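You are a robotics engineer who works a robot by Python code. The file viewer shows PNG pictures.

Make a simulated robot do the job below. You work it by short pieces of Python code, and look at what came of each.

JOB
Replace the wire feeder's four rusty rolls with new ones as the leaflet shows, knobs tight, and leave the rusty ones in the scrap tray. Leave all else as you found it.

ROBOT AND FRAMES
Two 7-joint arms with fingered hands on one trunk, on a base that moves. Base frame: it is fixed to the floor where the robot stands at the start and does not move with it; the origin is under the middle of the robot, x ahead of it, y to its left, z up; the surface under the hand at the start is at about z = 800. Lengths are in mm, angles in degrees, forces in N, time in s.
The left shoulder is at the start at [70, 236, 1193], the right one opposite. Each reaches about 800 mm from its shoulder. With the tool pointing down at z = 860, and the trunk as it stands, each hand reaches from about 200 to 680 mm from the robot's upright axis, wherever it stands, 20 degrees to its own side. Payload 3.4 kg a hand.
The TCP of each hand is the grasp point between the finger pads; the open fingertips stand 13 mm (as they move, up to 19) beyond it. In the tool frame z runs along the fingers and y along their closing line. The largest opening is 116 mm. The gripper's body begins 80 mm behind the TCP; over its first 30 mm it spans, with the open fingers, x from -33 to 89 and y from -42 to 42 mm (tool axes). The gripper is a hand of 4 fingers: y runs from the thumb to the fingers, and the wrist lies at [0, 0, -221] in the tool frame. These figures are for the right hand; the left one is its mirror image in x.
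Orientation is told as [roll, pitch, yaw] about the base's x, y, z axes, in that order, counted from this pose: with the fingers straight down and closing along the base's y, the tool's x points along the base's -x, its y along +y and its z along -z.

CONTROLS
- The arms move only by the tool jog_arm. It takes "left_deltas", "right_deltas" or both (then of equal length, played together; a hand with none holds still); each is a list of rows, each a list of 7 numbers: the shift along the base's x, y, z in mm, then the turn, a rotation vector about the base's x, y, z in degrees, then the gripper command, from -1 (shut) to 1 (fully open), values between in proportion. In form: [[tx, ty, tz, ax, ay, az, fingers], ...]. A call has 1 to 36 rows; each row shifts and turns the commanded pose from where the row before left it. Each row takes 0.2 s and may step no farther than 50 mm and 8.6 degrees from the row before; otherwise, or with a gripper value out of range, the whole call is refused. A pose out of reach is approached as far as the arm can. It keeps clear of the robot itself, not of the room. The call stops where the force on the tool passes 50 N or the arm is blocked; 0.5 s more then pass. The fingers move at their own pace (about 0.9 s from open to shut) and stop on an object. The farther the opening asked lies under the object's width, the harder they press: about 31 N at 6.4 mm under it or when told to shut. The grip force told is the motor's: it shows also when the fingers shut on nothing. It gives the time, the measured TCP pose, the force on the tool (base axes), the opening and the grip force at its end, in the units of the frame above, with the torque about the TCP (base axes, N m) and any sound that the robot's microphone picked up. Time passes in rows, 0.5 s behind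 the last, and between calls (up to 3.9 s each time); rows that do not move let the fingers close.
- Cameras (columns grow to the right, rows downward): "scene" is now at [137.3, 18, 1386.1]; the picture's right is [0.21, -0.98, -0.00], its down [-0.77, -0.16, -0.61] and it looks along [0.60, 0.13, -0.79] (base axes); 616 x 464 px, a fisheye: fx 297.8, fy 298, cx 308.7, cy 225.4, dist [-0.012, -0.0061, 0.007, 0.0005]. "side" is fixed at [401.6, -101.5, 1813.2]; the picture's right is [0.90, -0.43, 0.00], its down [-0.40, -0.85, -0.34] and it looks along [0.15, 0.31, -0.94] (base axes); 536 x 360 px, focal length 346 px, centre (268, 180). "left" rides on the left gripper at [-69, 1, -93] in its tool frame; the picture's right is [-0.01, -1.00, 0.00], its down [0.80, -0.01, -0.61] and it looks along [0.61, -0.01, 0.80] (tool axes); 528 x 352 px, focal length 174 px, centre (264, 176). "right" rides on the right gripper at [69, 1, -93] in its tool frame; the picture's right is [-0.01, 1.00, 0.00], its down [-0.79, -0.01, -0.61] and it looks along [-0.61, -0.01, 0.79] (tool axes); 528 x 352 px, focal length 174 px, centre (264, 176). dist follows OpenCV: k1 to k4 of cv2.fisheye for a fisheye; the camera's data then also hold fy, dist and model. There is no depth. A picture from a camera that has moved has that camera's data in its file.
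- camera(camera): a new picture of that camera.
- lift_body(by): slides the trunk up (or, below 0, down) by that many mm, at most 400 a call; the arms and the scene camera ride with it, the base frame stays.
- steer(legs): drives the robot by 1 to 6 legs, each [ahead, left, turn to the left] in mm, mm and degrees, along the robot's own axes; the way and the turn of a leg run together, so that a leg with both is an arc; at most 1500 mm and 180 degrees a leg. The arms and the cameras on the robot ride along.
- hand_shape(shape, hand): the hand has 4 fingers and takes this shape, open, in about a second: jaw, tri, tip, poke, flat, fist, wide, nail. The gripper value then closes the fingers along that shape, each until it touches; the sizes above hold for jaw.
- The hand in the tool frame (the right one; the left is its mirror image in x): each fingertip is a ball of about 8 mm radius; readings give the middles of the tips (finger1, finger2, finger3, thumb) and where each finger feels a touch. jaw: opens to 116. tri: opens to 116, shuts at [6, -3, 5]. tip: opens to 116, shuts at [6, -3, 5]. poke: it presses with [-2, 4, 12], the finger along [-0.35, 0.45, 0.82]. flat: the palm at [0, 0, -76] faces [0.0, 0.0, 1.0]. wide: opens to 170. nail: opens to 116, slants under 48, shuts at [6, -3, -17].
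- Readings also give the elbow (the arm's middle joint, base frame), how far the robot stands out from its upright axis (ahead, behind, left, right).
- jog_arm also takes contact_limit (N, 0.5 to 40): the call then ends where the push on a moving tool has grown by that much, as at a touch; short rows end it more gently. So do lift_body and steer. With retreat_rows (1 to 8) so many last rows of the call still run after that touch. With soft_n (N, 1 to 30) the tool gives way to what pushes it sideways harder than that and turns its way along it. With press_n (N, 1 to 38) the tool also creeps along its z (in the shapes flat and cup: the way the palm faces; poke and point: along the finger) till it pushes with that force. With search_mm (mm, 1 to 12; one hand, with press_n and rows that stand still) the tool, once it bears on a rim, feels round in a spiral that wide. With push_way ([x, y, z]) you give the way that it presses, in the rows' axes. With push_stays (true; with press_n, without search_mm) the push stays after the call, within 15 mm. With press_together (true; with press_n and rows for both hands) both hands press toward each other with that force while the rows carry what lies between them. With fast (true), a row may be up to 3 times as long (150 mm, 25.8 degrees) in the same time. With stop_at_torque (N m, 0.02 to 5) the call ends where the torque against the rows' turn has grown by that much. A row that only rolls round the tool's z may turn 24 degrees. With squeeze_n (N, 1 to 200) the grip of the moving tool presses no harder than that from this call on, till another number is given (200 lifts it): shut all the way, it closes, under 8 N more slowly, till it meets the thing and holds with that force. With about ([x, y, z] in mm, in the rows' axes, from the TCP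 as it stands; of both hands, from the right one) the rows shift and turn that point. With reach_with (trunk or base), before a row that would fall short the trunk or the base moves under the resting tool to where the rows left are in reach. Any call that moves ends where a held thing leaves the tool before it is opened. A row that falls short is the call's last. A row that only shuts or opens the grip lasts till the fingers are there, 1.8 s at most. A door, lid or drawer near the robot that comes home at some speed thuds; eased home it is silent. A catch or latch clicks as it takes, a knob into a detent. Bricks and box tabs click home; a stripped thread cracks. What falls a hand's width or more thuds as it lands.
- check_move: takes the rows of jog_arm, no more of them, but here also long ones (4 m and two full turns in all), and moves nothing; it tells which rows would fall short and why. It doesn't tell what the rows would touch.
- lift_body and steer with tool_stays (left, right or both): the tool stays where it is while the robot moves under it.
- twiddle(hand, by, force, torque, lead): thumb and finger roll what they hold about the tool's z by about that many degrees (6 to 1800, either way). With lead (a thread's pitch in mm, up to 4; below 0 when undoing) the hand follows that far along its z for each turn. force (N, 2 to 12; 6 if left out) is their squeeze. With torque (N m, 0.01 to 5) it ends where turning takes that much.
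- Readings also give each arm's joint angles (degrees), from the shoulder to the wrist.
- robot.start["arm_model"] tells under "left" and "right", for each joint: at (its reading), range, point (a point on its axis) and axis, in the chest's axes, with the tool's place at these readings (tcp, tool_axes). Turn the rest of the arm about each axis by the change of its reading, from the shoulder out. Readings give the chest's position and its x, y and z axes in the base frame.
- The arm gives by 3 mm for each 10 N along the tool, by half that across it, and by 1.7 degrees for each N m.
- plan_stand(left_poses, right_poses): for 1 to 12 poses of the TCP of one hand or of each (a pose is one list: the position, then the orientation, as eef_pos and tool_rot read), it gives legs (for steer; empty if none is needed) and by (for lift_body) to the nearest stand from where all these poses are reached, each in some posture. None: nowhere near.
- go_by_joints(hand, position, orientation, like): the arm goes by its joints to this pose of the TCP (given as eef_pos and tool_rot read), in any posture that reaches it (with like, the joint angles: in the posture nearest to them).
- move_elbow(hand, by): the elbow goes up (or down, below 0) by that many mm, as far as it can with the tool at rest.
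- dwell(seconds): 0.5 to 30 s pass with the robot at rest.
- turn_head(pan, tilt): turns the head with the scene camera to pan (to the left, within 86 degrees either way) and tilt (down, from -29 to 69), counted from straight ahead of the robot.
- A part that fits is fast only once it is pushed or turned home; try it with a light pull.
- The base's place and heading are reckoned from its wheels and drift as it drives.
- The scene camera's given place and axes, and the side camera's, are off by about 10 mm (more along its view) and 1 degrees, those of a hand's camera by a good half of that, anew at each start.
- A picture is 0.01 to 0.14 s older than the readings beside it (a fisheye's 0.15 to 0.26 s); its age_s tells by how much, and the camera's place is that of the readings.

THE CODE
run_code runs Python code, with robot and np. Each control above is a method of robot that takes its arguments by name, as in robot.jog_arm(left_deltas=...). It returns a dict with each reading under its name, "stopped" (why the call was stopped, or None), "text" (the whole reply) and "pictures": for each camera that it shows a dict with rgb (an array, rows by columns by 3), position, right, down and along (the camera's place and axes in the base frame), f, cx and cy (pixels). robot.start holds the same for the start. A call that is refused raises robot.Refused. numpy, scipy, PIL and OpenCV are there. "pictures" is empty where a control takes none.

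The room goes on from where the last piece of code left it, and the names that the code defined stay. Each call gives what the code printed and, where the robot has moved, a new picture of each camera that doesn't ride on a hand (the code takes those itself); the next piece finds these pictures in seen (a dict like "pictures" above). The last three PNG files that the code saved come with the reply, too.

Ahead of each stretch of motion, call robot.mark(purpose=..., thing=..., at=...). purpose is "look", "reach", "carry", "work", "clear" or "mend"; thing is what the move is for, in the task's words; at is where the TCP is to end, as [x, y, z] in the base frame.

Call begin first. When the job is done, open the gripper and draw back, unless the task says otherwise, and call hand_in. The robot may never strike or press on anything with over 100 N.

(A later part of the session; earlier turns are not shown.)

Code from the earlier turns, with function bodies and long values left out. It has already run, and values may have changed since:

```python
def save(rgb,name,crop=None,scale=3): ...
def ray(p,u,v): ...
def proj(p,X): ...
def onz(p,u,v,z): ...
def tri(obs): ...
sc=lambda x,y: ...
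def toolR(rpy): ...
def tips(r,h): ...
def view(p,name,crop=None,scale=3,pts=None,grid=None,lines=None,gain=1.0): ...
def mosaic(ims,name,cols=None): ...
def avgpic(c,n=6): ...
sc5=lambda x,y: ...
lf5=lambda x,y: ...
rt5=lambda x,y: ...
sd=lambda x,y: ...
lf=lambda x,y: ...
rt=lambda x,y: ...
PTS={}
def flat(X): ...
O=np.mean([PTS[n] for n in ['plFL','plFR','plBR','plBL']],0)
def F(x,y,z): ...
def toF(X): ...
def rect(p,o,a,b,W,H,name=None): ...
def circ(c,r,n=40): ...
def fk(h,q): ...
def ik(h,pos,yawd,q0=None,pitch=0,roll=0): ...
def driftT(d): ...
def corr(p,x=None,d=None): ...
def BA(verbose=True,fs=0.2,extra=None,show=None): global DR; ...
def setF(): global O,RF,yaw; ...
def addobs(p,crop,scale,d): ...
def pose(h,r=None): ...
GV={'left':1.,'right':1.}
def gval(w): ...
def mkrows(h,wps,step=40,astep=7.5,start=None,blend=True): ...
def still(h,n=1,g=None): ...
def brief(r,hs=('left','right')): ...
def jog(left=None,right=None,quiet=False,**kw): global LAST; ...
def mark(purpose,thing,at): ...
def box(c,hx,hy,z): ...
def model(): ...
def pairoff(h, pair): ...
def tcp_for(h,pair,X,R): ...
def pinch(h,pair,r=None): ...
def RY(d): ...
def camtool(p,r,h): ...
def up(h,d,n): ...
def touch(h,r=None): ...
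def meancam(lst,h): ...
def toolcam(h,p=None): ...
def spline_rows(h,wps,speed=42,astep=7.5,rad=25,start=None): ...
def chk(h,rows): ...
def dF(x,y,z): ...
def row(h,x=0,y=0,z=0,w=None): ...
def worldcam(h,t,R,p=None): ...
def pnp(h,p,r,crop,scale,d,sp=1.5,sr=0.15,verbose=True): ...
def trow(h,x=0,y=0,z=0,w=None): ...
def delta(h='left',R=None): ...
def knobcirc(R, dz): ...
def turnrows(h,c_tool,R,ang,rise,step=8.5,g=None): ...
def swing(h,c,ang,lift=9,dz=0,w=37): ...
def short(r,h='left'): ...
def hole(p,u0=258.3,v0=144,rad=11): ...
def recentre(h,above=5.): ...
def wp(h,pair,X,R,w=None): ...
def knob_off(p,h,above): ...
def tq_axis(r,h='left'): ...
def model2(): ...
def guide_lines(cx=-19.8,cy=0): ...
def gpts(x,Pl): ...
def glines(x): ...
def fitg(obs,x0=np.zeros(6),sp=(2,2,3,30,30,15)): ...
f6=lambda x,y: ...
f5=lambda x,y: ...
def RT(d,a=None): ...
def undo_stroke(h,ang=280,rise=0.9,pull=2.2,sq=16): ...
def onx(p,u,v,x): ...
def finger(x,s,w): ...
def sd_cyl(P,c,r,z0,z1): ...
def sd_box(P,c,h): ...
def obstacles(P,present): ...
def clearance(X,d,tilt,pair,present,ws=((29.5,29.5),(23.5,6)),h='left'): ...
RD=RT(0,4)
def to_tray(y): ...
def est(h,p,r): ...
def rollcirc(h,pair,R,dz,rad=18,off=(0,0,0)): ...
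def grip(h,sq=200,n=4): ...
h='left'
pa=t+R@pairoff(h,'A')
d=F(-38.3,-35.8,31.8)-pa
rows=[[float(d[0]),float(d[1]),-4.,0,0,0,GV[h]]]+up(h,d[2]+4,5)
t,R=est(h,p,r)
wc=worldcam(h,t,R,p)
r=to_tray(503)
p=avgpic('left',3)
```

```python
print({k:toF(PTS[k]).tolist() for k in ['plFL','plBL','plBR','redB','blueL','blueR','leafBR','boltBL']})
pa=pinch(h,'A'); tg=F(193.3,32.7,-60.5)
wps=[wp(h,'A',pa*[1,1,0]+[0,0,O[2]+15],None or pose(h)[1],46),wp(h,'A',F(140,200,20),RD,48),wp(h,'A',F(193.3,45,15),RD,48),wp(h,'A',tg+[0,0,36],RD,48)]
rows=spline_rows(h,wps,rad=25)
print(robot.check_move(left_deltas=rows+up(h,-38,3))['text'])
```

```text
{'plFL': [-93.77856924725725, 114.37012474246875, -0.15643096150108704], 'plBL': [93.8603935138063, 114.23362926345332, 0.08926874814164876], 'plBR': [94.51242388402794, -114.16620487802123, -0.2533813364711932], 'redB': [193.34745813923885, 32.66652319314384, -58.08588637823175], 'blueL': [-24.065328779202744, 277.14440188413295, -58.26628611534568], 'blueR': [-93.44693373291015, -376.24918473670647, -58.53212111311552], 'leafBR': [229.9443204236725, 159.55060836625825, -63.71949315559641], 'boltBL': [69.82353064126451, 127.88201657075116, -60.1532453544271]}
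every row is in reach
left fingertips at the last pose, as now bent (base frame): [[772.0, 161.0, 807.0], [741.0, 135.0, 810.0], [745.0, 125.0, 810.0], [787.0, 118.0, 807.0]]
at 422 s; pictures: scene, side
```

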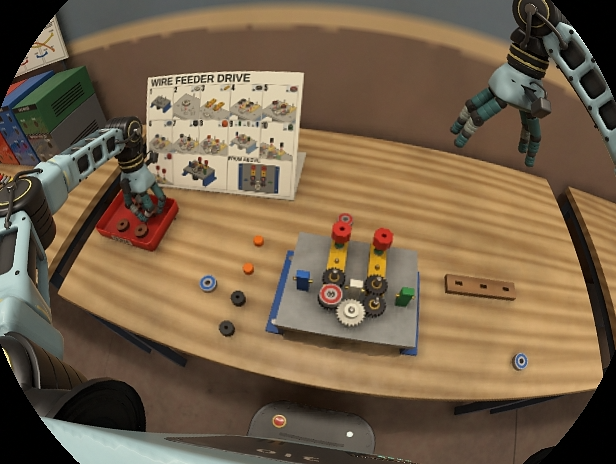

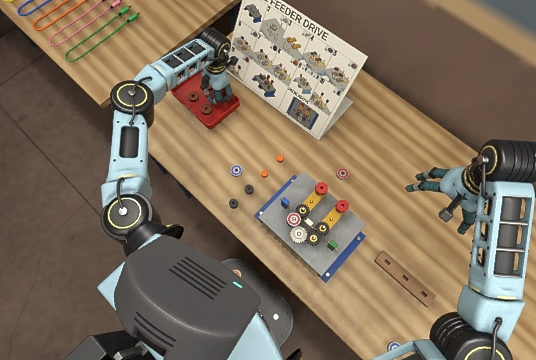

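```python
mark('clear','rusty roll',pose(h)[0]+[0,0,60])
r=jog(left=[row(h,w=45)],quiet=True); short(r)
r=jog(left=up(h,16,2),quiet=True); short(r)
assert r['stopped'] is None and not r.get('left_touch')
wps=[wp(h,'A',pa*[1,1,0]+[0,0,O[2]+15],pose(h)[1],46),wp(h,'A',F(140,200,20),RD,48),wp(h,'A',F(193.3,45,15),RD,48),wp(h,'A',tg+[0,0,34],RD,48)]
rows=spline_rows(h,wps,rad=25)
mark('reach','new red roll',tcp_for(h,'A',tg,RD))
r=jog(left=rows+up(h,-6,2),quiet=True); short(r)
p=avgpic('left',4); t,R=est(h,p,r); wc=worldcam(h,t,R,p)
view(wc,'a.png',crop=(160,40,360,220),scale=5,lines=[circ(F(193.3,32.7,-58.3),18)],grid=20)
```

```text
t 422.9 None | d 0.3 pinchA [123.3 507.  -56.5] f [0.2, -0.11, 0.28] tq [0.03, 0.03, -0.01] gf 0.0 touch [[-22.9, 37.2, 13.8], None, None, None] q [  85.   59. -103.   54.  -83.   85.  -94.] 
t 423.9 None | d 0.3 pinchA [124.2 505.8 -41.2] f [0.3, 0.0, 1.0] tq [0.04, 0.01, -0.03] gf 0.1 touch None q [  86.   59. -103.   55.  -83.   86.  -94.] 
t 428.6 None | d 0.1 pinchA [193.1  33.9 -30.6] f [0.3, 0.4, 0.4] tq [-0.01, -0.02, 0.0] gf 0.1 touch None q [ 85.   4. -98.  49. -86.  83. -45.]
at 429 s; pictures: scene, side, a.png
```

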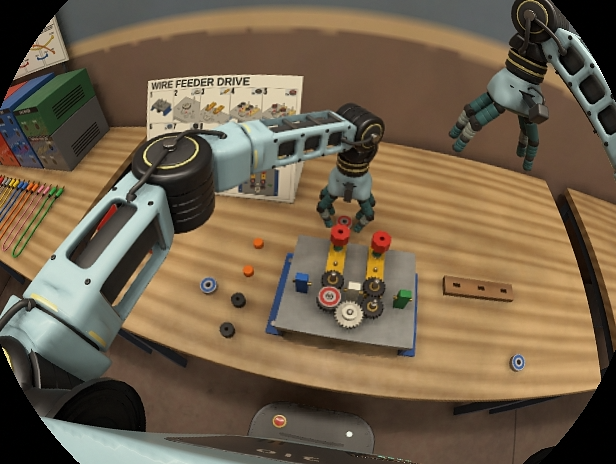

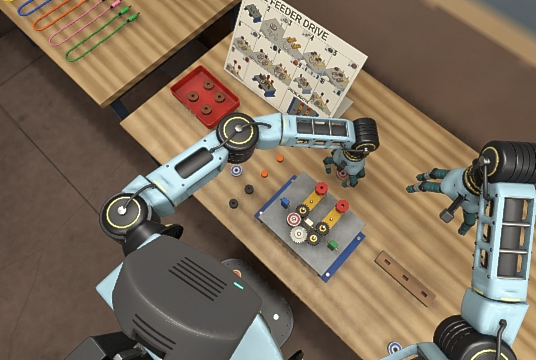

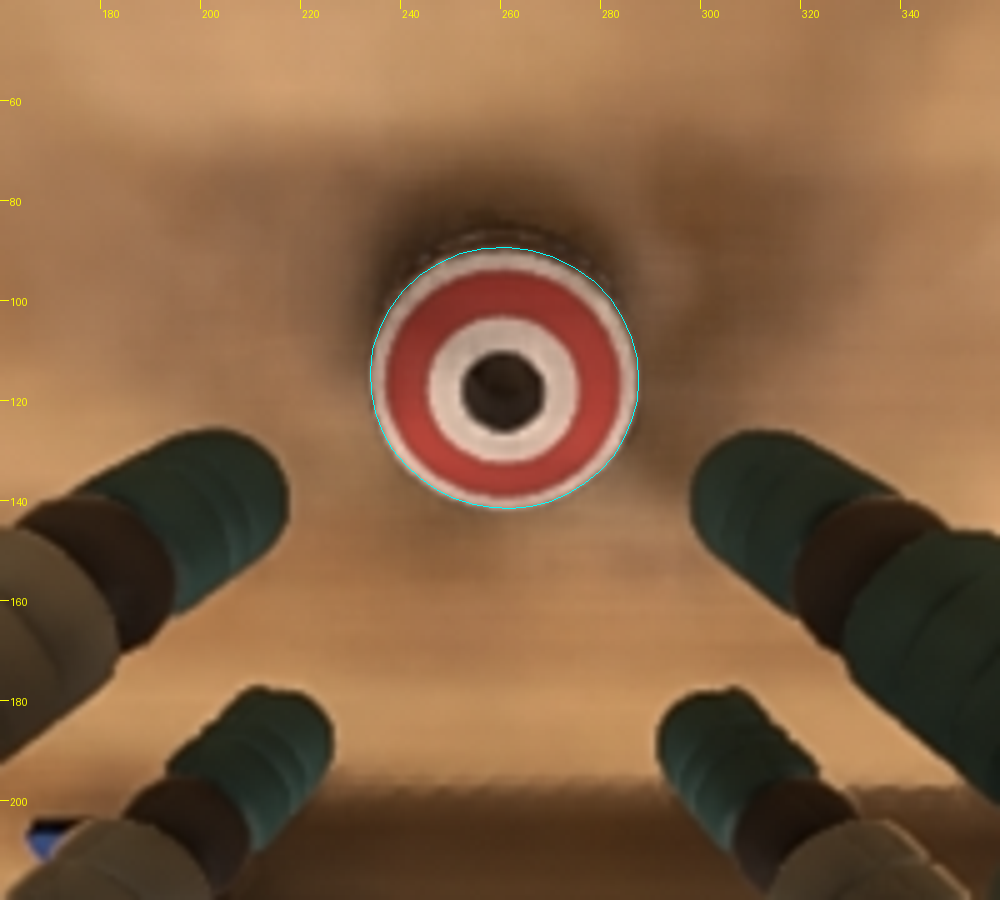

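```python
c=onz(wc,160+503/5,40+391/5,O[2]-58.3); pa=t+R@pairoff(h,'A'); print(toF(c),toF(pa))
d=c+[0,0,-2.2]-pa
rows=[[float(d[0]),float(d[1]),-10.,0,0,0,gval(45)]]; GV[h]=gval(45); rows+=up(h,d[2]+10+6,2)
r=jog(left=rows,quiet=True)
r=jog(left=up(h,-6,2),contact_limit=3,quiet=True); short(r)
r=grip(h,16); short(r); print(r['left_fingertips'],r['left_opening'])
p=avgpic('left',3); t,R=est(h,p,r); wc=worldcam(h,t,R,p)
view(wc,'a.png',crop=(160,40,360,220),scale=5,lines=[circ(F(193.3,32.7,-58.3),18)],grid=20)
```

```text
[193.3  32.9 -58.3] [192.6  33.5 -31.3]
t 430.6 None | d 0.1 pinchA [195.9  31.4 -59. ] f [-1.1, 0.0, -0.6] tq [-0.01, 0.0, 0.04] gf 0.1 touch None q [ 82.   2. -99.  44. -86.  81. -47.] 
t 433.0 None | d 0.1 pinchA [196.1  33.1 -59.4] f [-0.16, -0.33, 0.31] tq [0.0, 0.0, 0.03] gf 16.0 touch [[-17.4, 18.4, 4.4], None, None, [-17.5, -17.3, 4.3]] q [ 82.   2. -99.  44. -86.  81. -47.] 
[[-19.3, 24.8, 3.7], [19.4, 5.6, 4.8], [19.2, -6.0, 3.5], [-19.4, -22.1, 4.1]] 22.0
at 433 s; pictures: scene, side, a.png
```

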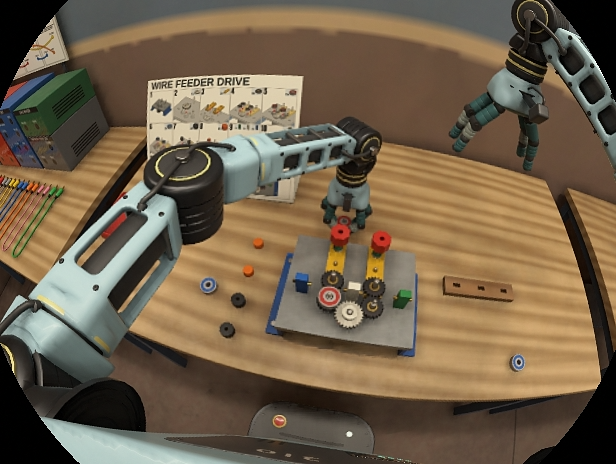

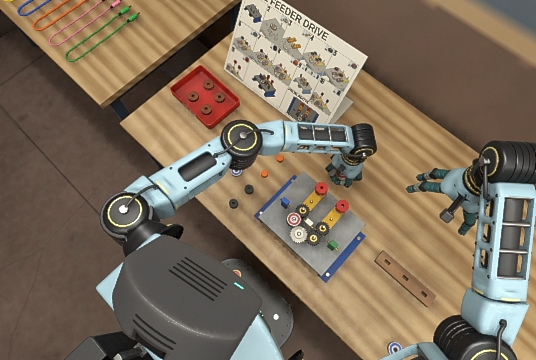

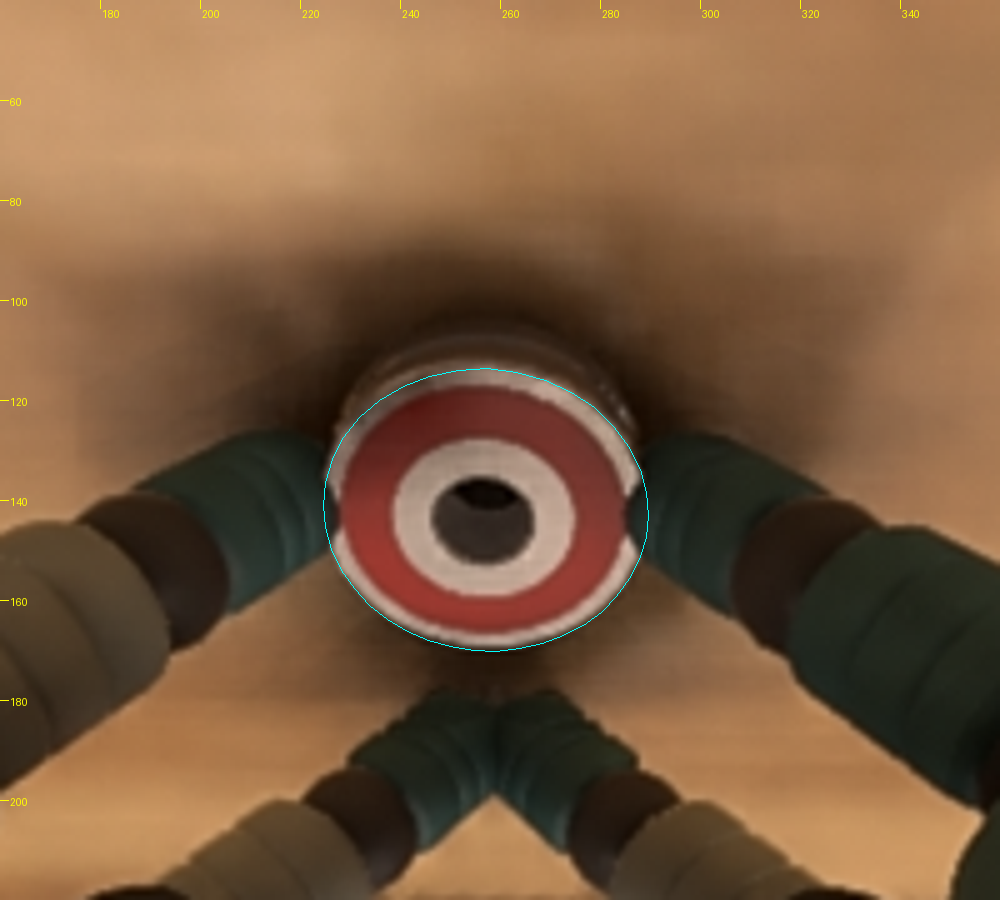

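```python
pa=pinch(h,'A')
mark('carry','new red roll',tcp_for(h,'A',F(-38.5,-35.8,32),RD))
r=jog(left=up(h,14,2),quiet=True); short(r)
assert r['stopped'] is None and r['left_touch'][0] and r['left_touch'][3]
wps=[wp(h,'A',F(190,30,98),RD),wp(h,'A',F(-38.5,-35.8,92),RD),wp(h,'A',F(-38.5,-35.8,65),RD)]
rows=spline_rows(h,wps,rad=25,speed=36)
assert chk(h,rows)
r=jog(left=rows+up(h,-5,2),quiet=True); short(r)
p=avgpic('left',4); t,R=est(h,p,r); wc=worldcam(h,t,R,p)
view(wc,'a.png',crop=(120,0,400,220),scale=4,lines=model2(),grid=20)
```

```text
t 433.9 None | d 0.1 pinchA [193.4  34.1 -45.5] f [-0.3, 0.0, -0.8] tq [-0.03, 0.01, 0.0] gf 16.4 touch [[-17.5, 19.5, 4.1], None, None, [-17.7, -18.8, 4.2]] q [ 83.   3. -98.  46. -86.  82. -46.] 
13 rows: every row is in reach
t 437.3 None | d -0.6 pinchA [-38.  -34.5  61.5] f [0.2, 0.6, -1.2] tq [0.01, 0.02, 0.01] gf 16.1 touch [[-19.5, 19.5, 3.1], None, None, [-18.6, -18.4, 4.3]] q [ 98.  13. -94. 108. -80.  85.   4.]
at 437 s; pictures: scene, side, a.png
```

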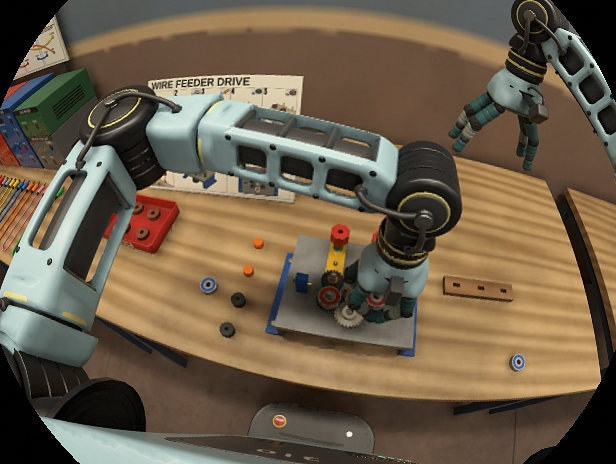

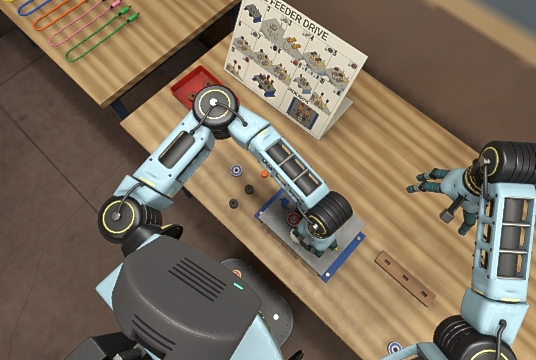

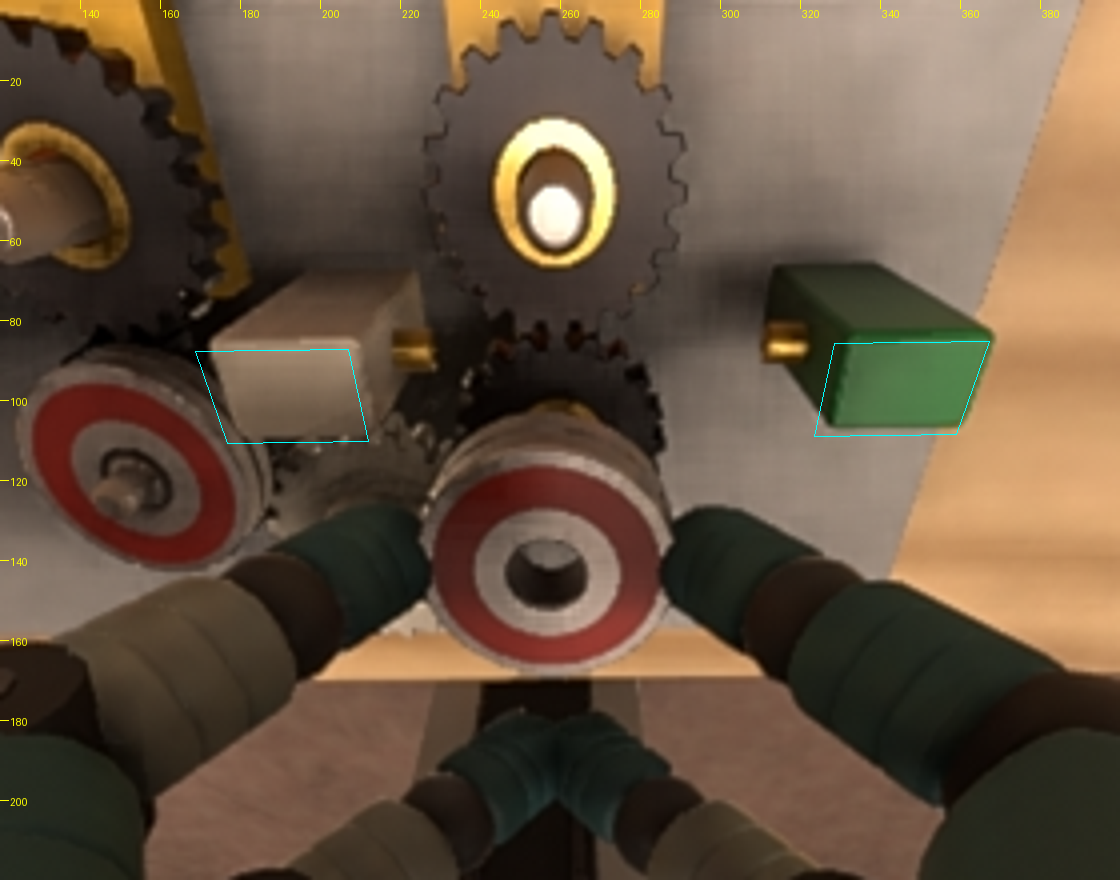

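```python
t,R=pnp(h,p,r,(120,0),4,{'axR':(554,215),(-13.8,-9.8,48.2):(359,340),(-25.8,-9.8,48.2):(377,432),(-13.8,-73.3,48.2):(849,331),(-25.8,-73.3,48.2):(830,426),(-13.8,-73.3,0):(774,265),'stL':(112,495),(-1.5,-35.8,22.2):(555,192)})
pa=t+R@pairoff(h,'A'); wc=worldcam(h,t,R,p)
b=onz(wc,120+546.5/4,573/4,pa[2]+3.0); print(toF(pa),toF(b))
view(wc,'a.png',crop=(200,80,320,190),scale=8,lines=[circ(b,18),circ(b,5.6),circ(b-[0,0,12],5.6),circ(b-[0,0,12],18)],grid=20,gain=1.3)
```

```text
read [-57.  -35.7  66.8] cam [-56.6 -36.4  66.2] pnp [-57.9 -34.5  67.3] rot [-0.15, 4.14, 19.84] res [0.8, -0.4, -0.1, -0.4, 0.1, -0.1, -0.0, 0.3, -0.6, 0.0, -0.8, -1.0, -0.4, 2.4, 1.1, 0.7]
[-39.1 -34.7  60.9] [-39.6 -33.6  63.9]
at 437 s; pictures: a.png
```

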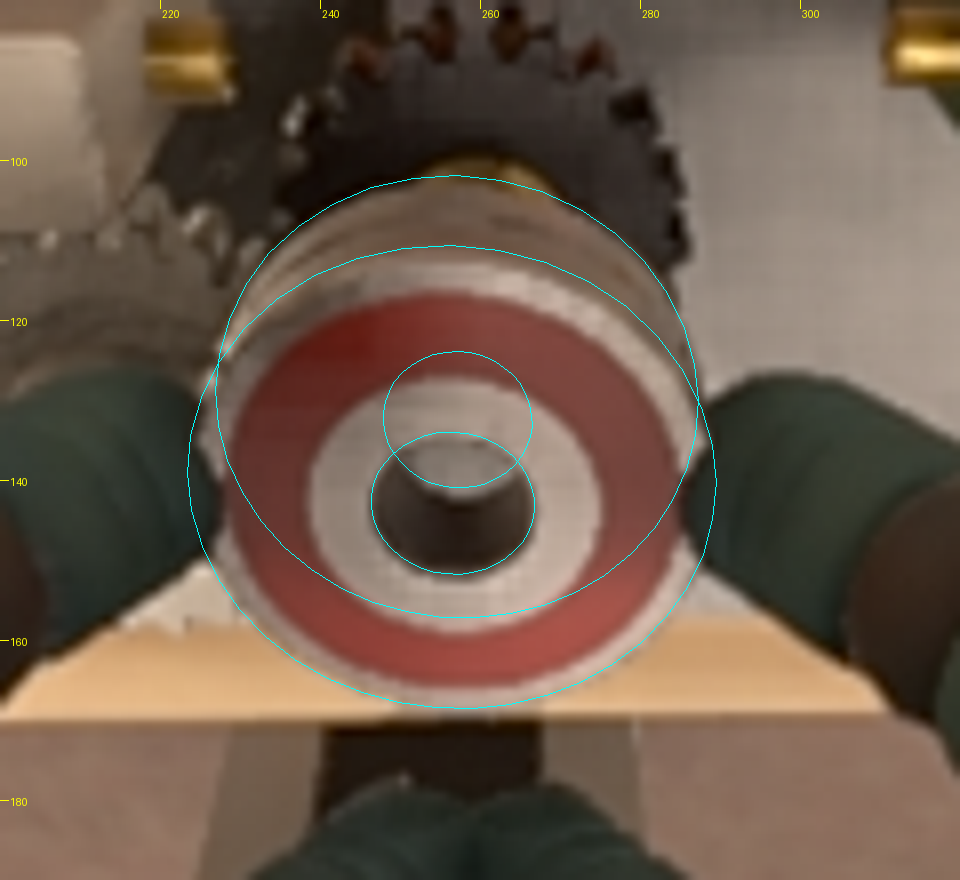

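```python
d=F(-38.4,-35.8,47.5)-b
rows=[[float(d[0]),float(d[1]),-3.,0,0,0,GV[h]]]+up(h,d[2]+3,5)
r=jog(left=rows,contact_limit=3,quiet=True); short(r)
p=avgpic('left',4); t,R=est(h,p,r); wc=worldcam(h,t,R,p)
view(wc,'a.png',crop=(200,80,320,190),scale=8,grid=20,gain=1.4)
view(wc,'b.png',crop=(120,0,400,220),scale=4,lines=model2(),grid=20)
```

```text
t 439.0 None | d -0.6 pinchA [-37.6 -39.1  44.3] f [0.5, -0.6, 1.6] tq [0.01, -0.04, 0.0] gf 16.4 touch [[-18.9, 17.9, 3.9], None, None, [-18.1, -18.4, 4.2]] q [ 96.  12. -96. 108. -82.  83.   4.]
at 439 s; pictures: scene, side, a.png, b.png
```

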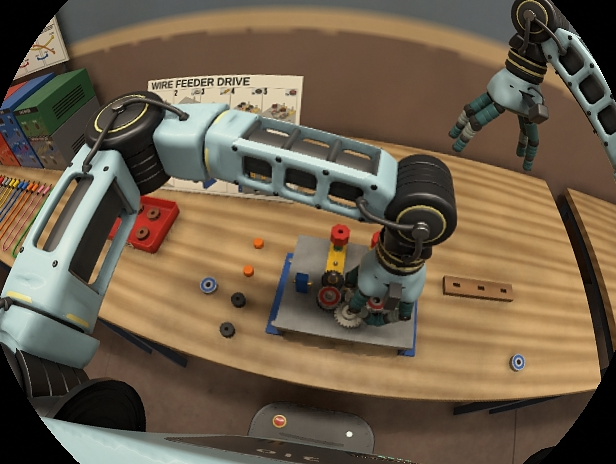

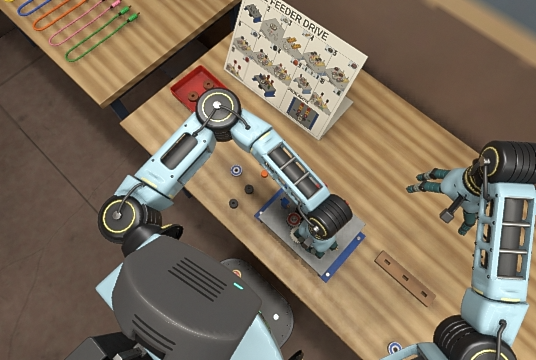

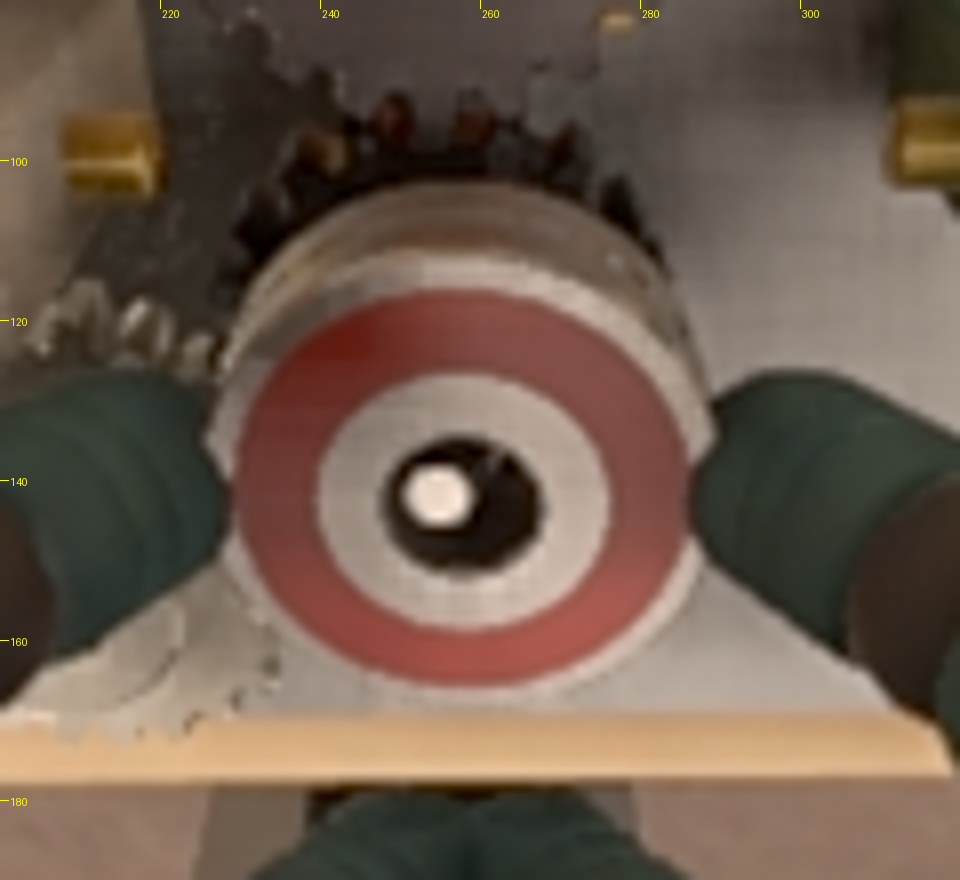

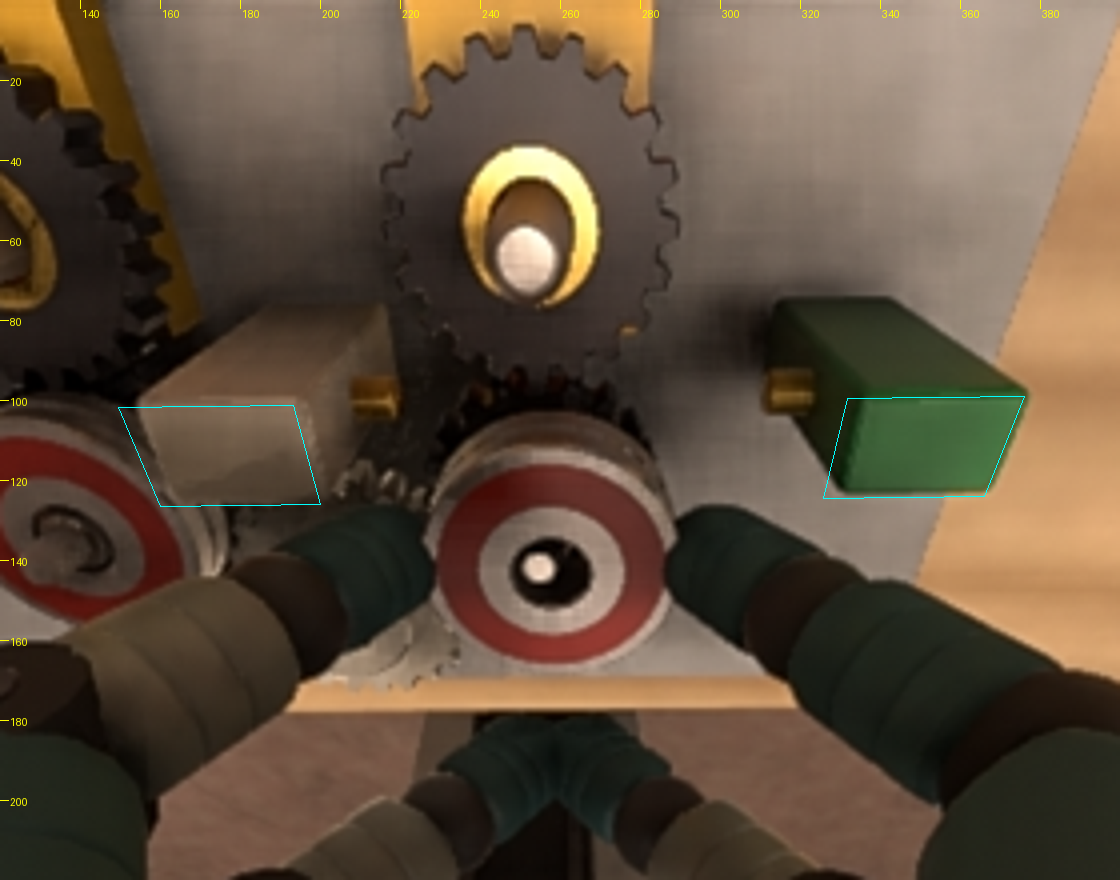

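```python
r=jog(left=[row(h,-0.6,1.6,0)]+up(h,-16,8),contact_limit=4,quiet=True); short(r)
p=avgpic('left',4); t,R=est(h,p,r); wc=worldcam(h,t,R,p)
view(wc,'a.png',crop=(200,80,320,190),scale=8,grid=20,gain=1.4)
view(wc,'b.png',crop=(120,0,400,220),scale=4,lines=model2(),grid=20)
```

```text
t 441.6 stopped in row 9 (left hand): the force on the tool changed by as much as was asked; the commanded pose now lies on the row's line, as far along as the tool got | d -0.6 pinchA [-37.6 -37.1  32. ] f [0.5, 0.4, -0.1] tq [0.01, 0.02, 0.0] gf 15.7 touch [[-20.0, 17.9, 4.6], None, None, [-18.5, -18.1, 3.6]] q [ 95.  13. -97. 108. -83.  82.   4.]
at 442 s; pictures: scene, side, a.png, b.png
```

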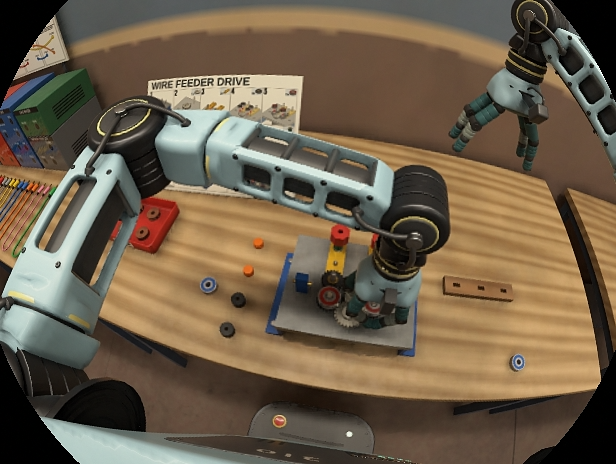

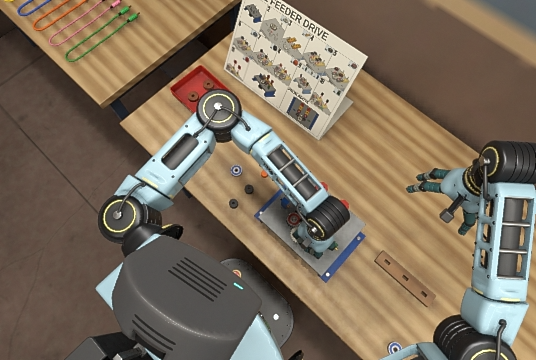

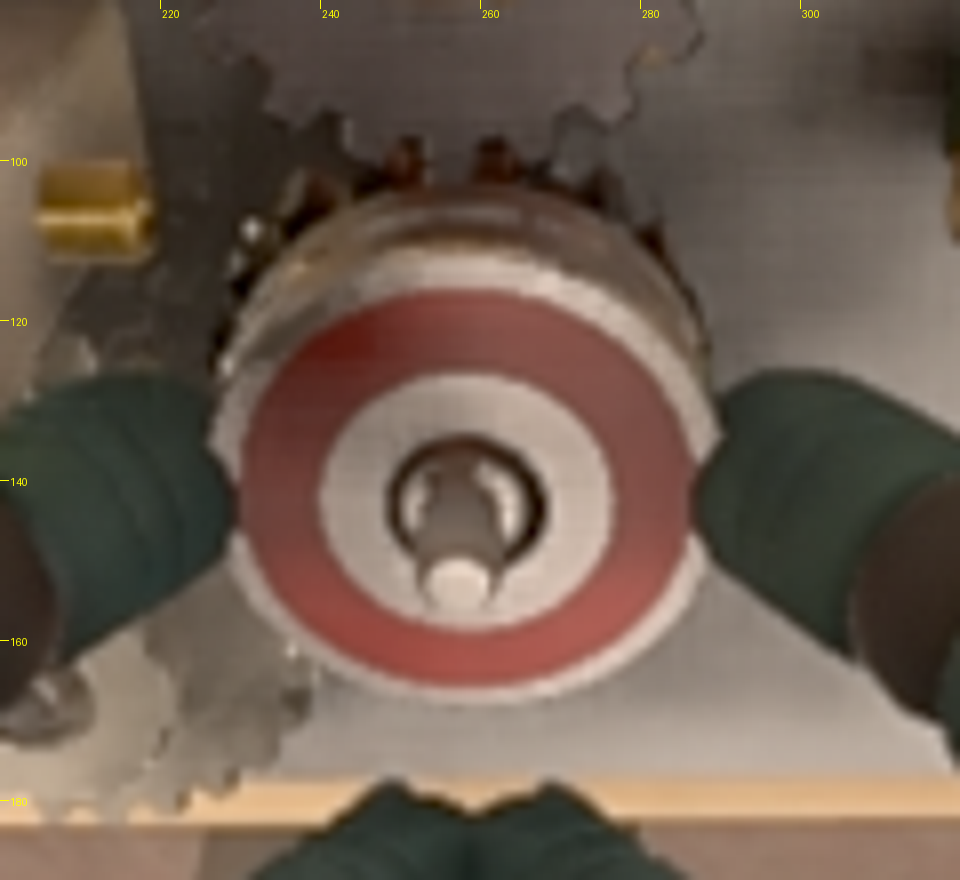

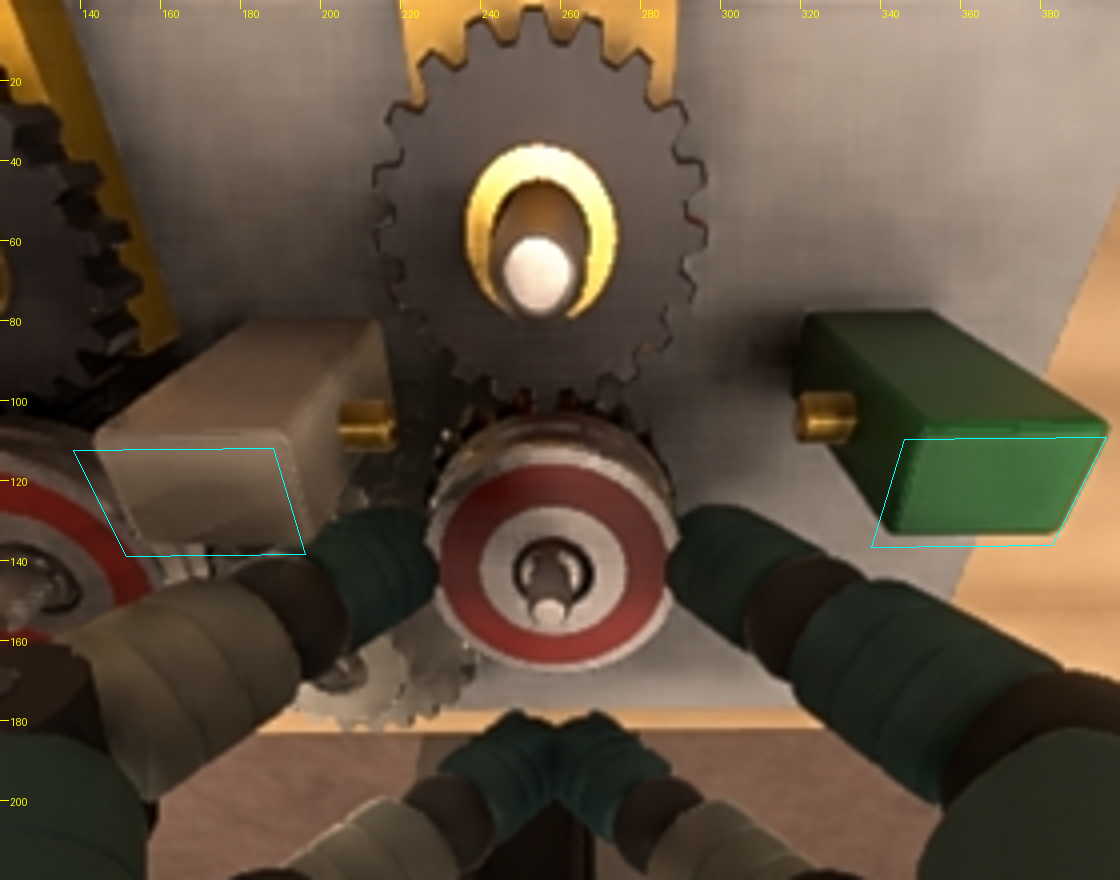

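```python
pa=pinch(h,'A')
mark('clear','new red roll',pose(h)[0]+[0,0,50])
r=jog(left=[row(h,w=39.5)],quiet=True); short(r)
r=jog(left=up(h,14,2),quiet=True); short(r)
if r['stopped']: 
    r=jog(left=up(h,14,2),quiet=True); short(r)
assert r['stopped'] is None and not r.get('left_touch')
tg=F(-24.1,277.1,-60.5); R0v=RY(0)
wps=[wp(h,'A',pa*[1,1,0]+[0,0,O[2]+85],RD,42),wp(h,'B',F(-40,150,85),R0v,46),wp(h,'B',tg+[0,0,75],R0v,48),wp(h,'B',tg+[0,0,34],R0v,48)]
rows=spline_rows(h,wps,rad=22)
assert chk(h,rows)
mark('reach','new blue roll',tcp_for(h,'B',tg,R0v))
r=jog(left=rows+up(h,-6,2),quiet=True); short(r)
p=avgpic('left',4); t,R=est(h,p,r); wc=worldcam(h,t,R,p)
view(wc,'a.png',crop=(160,60,360,240),scale=5,lines=[circ(F(-24.1,277.1,-58.3),18)],grid=20)
pc=avgpic('scene',5); view(pc,'b.png',crop=(270,215,430,355),scale=6)
```

```text
t 442.9 None | d -0.6 pinchA [-36.9 -37.2  32. ] f [0.11, -0.02, 0.11] tq [0.04, -0.01, 0.0] gf 0.1 touch None q [ 95.  13. -97. 108. -83.  82.   4.] 
t 443.8 None | d -0.6 pinchA [-37.  -38.2  46.4] f [0.2, 0.4, -0.4] tq [-0.01, 0.01, -0.02] gf 0.0 touch None q [ 96.  13. -96. 108. -81.  84.   4.] 
11 rows: every row is in reach
t 447.6 None | d 0.2 pinchA [ 12.3 277.4 -33.3] f [0.3, 0.0, -0.1] tq [0.03, 0.01, 0.03] gf 0.1 touch None q [  88.   74. -104.  124. -100.   77.  -38.]
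at 448 s; pictures: scene, side, a.png, b.png
```

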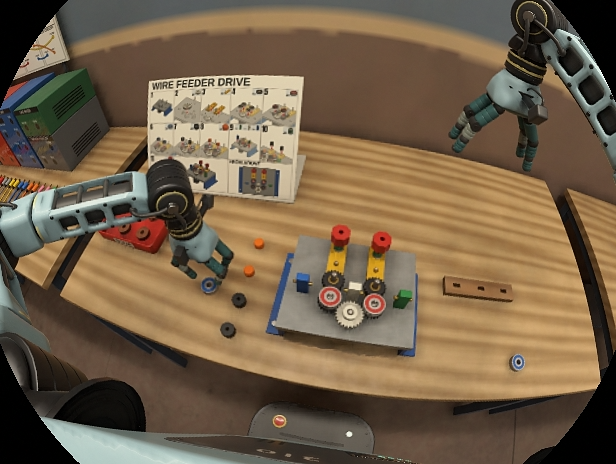

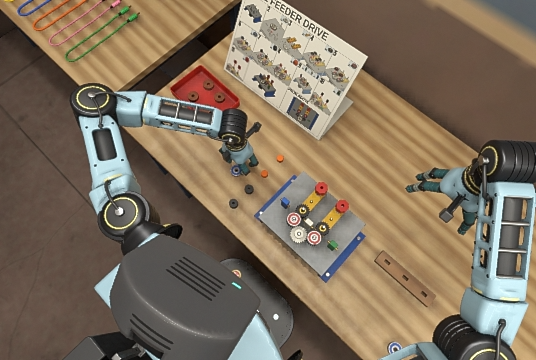

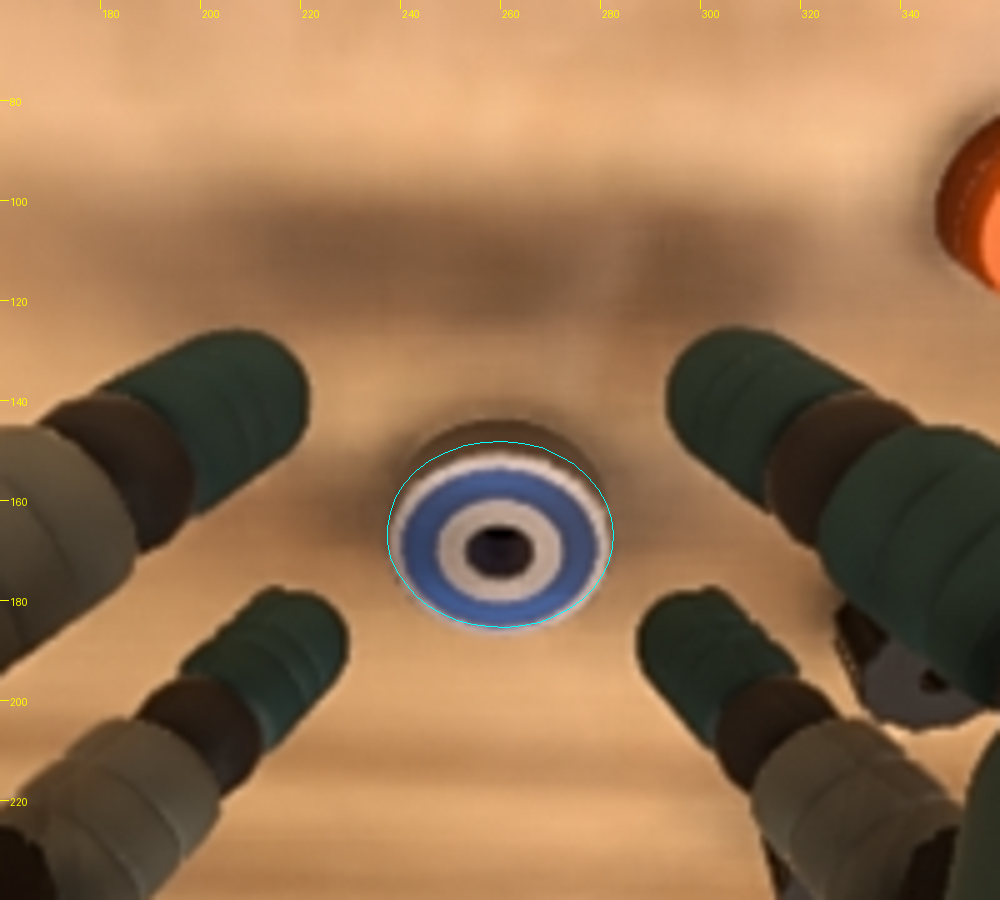

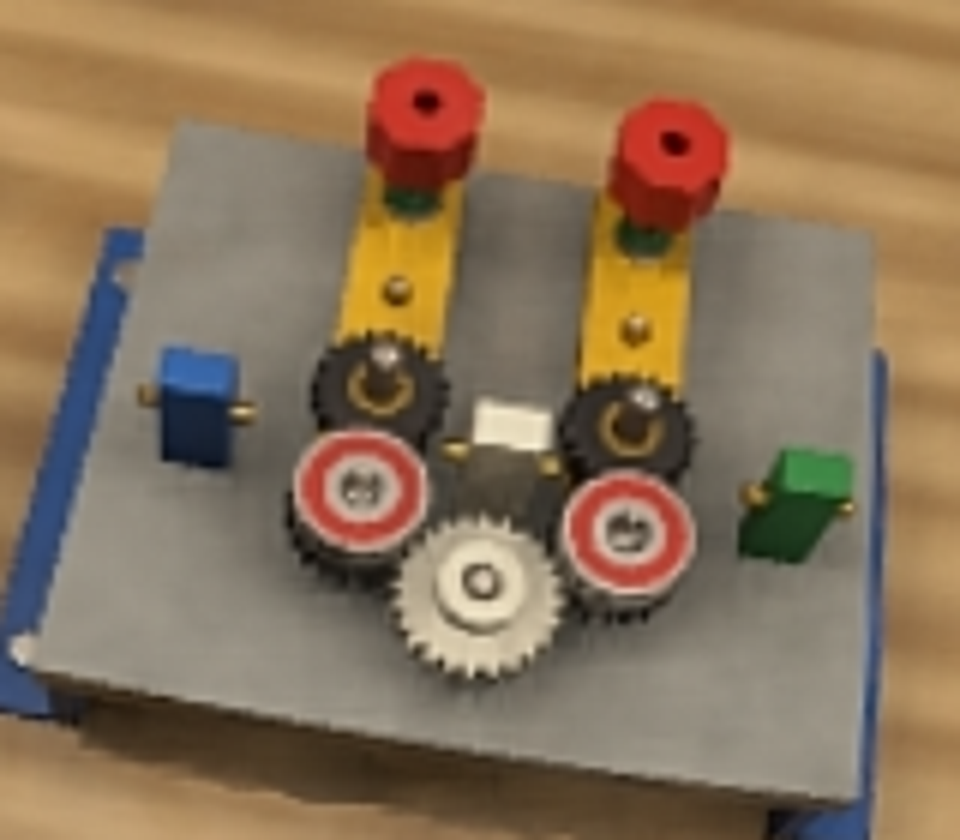

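```python
c=onz(wc,160+500/5,60+552/5,O[2]-58.3); pb=t+R@pairoff(h,'B'); print(toF(c),toF(pb))
d=c+[0,0,-2.7]-pb
rows=[[float(d[0]),float(d[1]),-10.,0,0,0,gval(45)]]; GV[h]=gval(45); rows+=up(h,d[2]+10+6,2)
r=jog(left=rows,quiet=True)
r=jog(left=up(h,-6,2),contact_limit=3,quiet=True); short(r)
r=grip(h,16); short(r); print(r['left_fingertips'],r['left_opening'],toF(pinch(h,'B')))
p=avgpic('left',3); t,R=est(h,p,r); wc=worldcam(h,t,R,p)
view(wc,'a.png',crop=(160,60,360,240),scale=5,lines=[circ(c,18)],grid=20)
```

```text
[-26.1 277.2 -58.3] [-26.  277.  -34.2]
t 449.6 None | d 0.2 pinchA [ 13.6 278.4 -60. ] f [0.2, -1.2, 0.0] tq [0.04, 0.0, -0.04] gf 0.0 touch None q [  85.   73. -106.  122. -103.   73.  -38.] 
t 455.4 None | d 0.2 pinchA [ 13.3 281.3 -60. ] f [0.02, -0.12, -0.36] tq [0.0, -0.01, 0.02] gf 15.8 touch [None, [20.3, 18.6, 3.9], [20.4, -16.8, 3.9], None] q [  85.   73. -106.  122. -103.   73.  -38.] 
[[-18.7, 6.4, 4.1], [18.6, 22.0, 4.1], [18.8, -22.1, 4.2], [-18.9, -2.8, 4.3]] 6.4 [-24.2 279.3 -60.1]
at 456 s; pictures: scene, side, a.png
```

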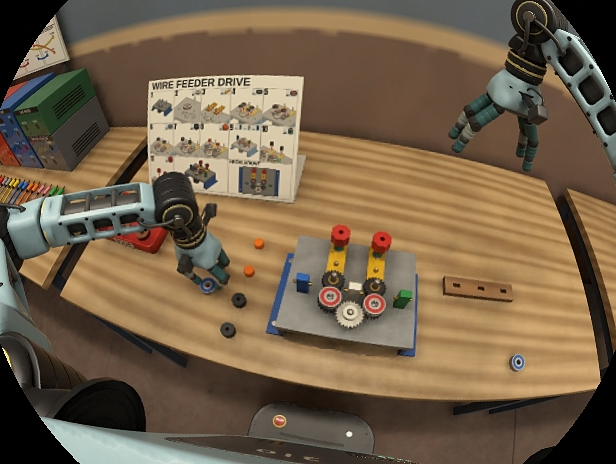

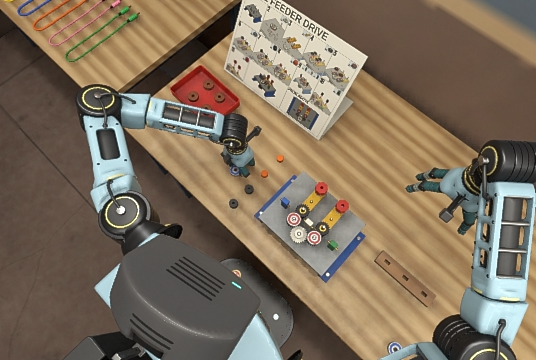

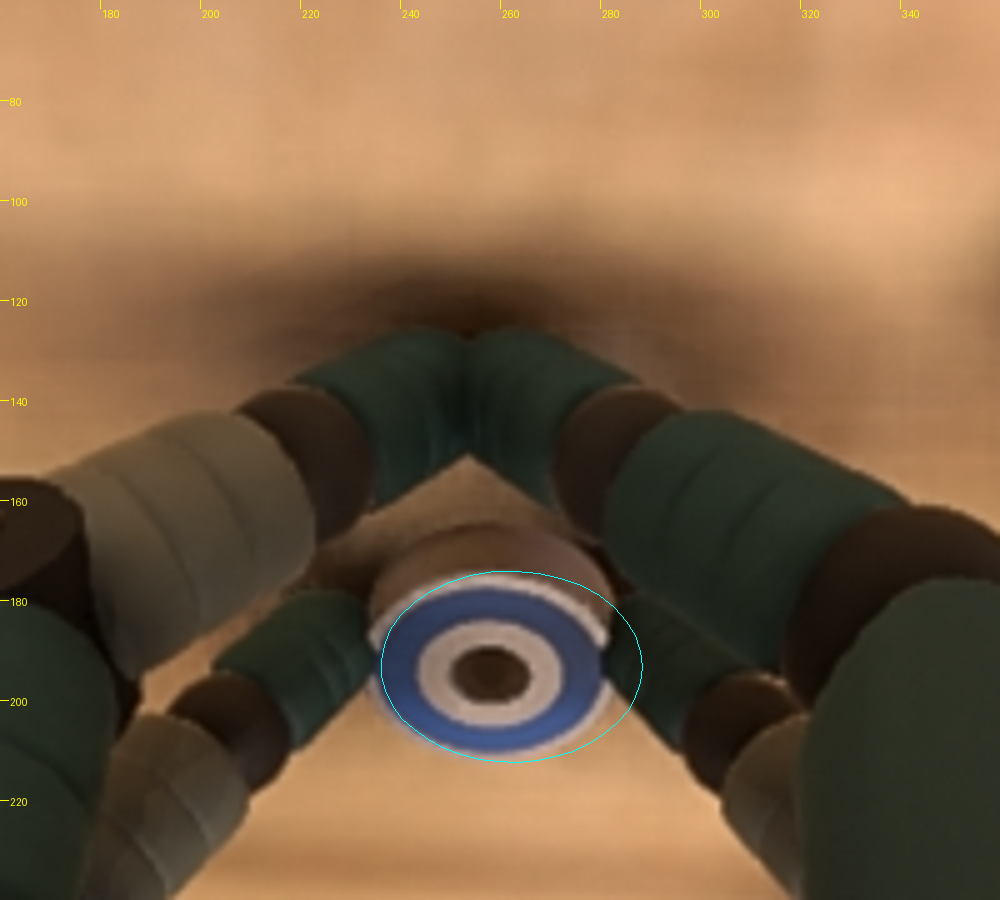

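```python
pb=pinch(h,'B')
mark('carry','new blue roll',tcp_for(h,'B',F(-1.5,35.8,31.5),R0v))
r=jog(left=up(h,14,2),quiet=True); short(r)
assert r['stopped'] is None and r['left_touch'][1] and r['left_touch'][2]
wps=[wp(h,'B',F(-22,260,88),R0v),wp(h,'B',F(-1.5,35.8,88),R0v),wp(h,'B',F(-1.5,35.8,64),R0v)]
rows=spline_rows(h,wps,rad=22,speed=36)
assert chk(h,rows)
r=jog(left=rows+up(h,-6,3),quiet=True); short(r)
p=avgpic('left',4); t,R=est(h,p,r); wc=worldcam(h,t,R,p)
view(wc,'a.png',crop=(120,20,400,240),scale=4,lines=model2(),grid=20,gain=1.2)
view(wc,'b.png',scale=2)
```

```text
t 457.1 None | d 0.2 pinchA [ 16.4 280.  -45.7] f [-0.4, 0.4, -0.7] tq [0.03, -0.02, -0.02] gf 16.0 touch [None, [19.7, 17.7, 4.2], [19.9, -17.4, 4.0], None] q [  86.   73. -105.  123. -101.   75.  -38.] 
12 rows: every row is in reach
t 461.3 None | d 0.2 pinchA [35.3 37.5 59.1] f [-1.3, 0.1, -0.5] tq [0.0, -0.04, -0.01] gf 16.0 touch [None, [20.0, 17.3, 4.0], [19.6, -17.1, 4.2], None] q [ 96.  26. -95. 108. -85.  86.  -8.]
at 462 s; pictures: scene, side, a.png, b.png
```

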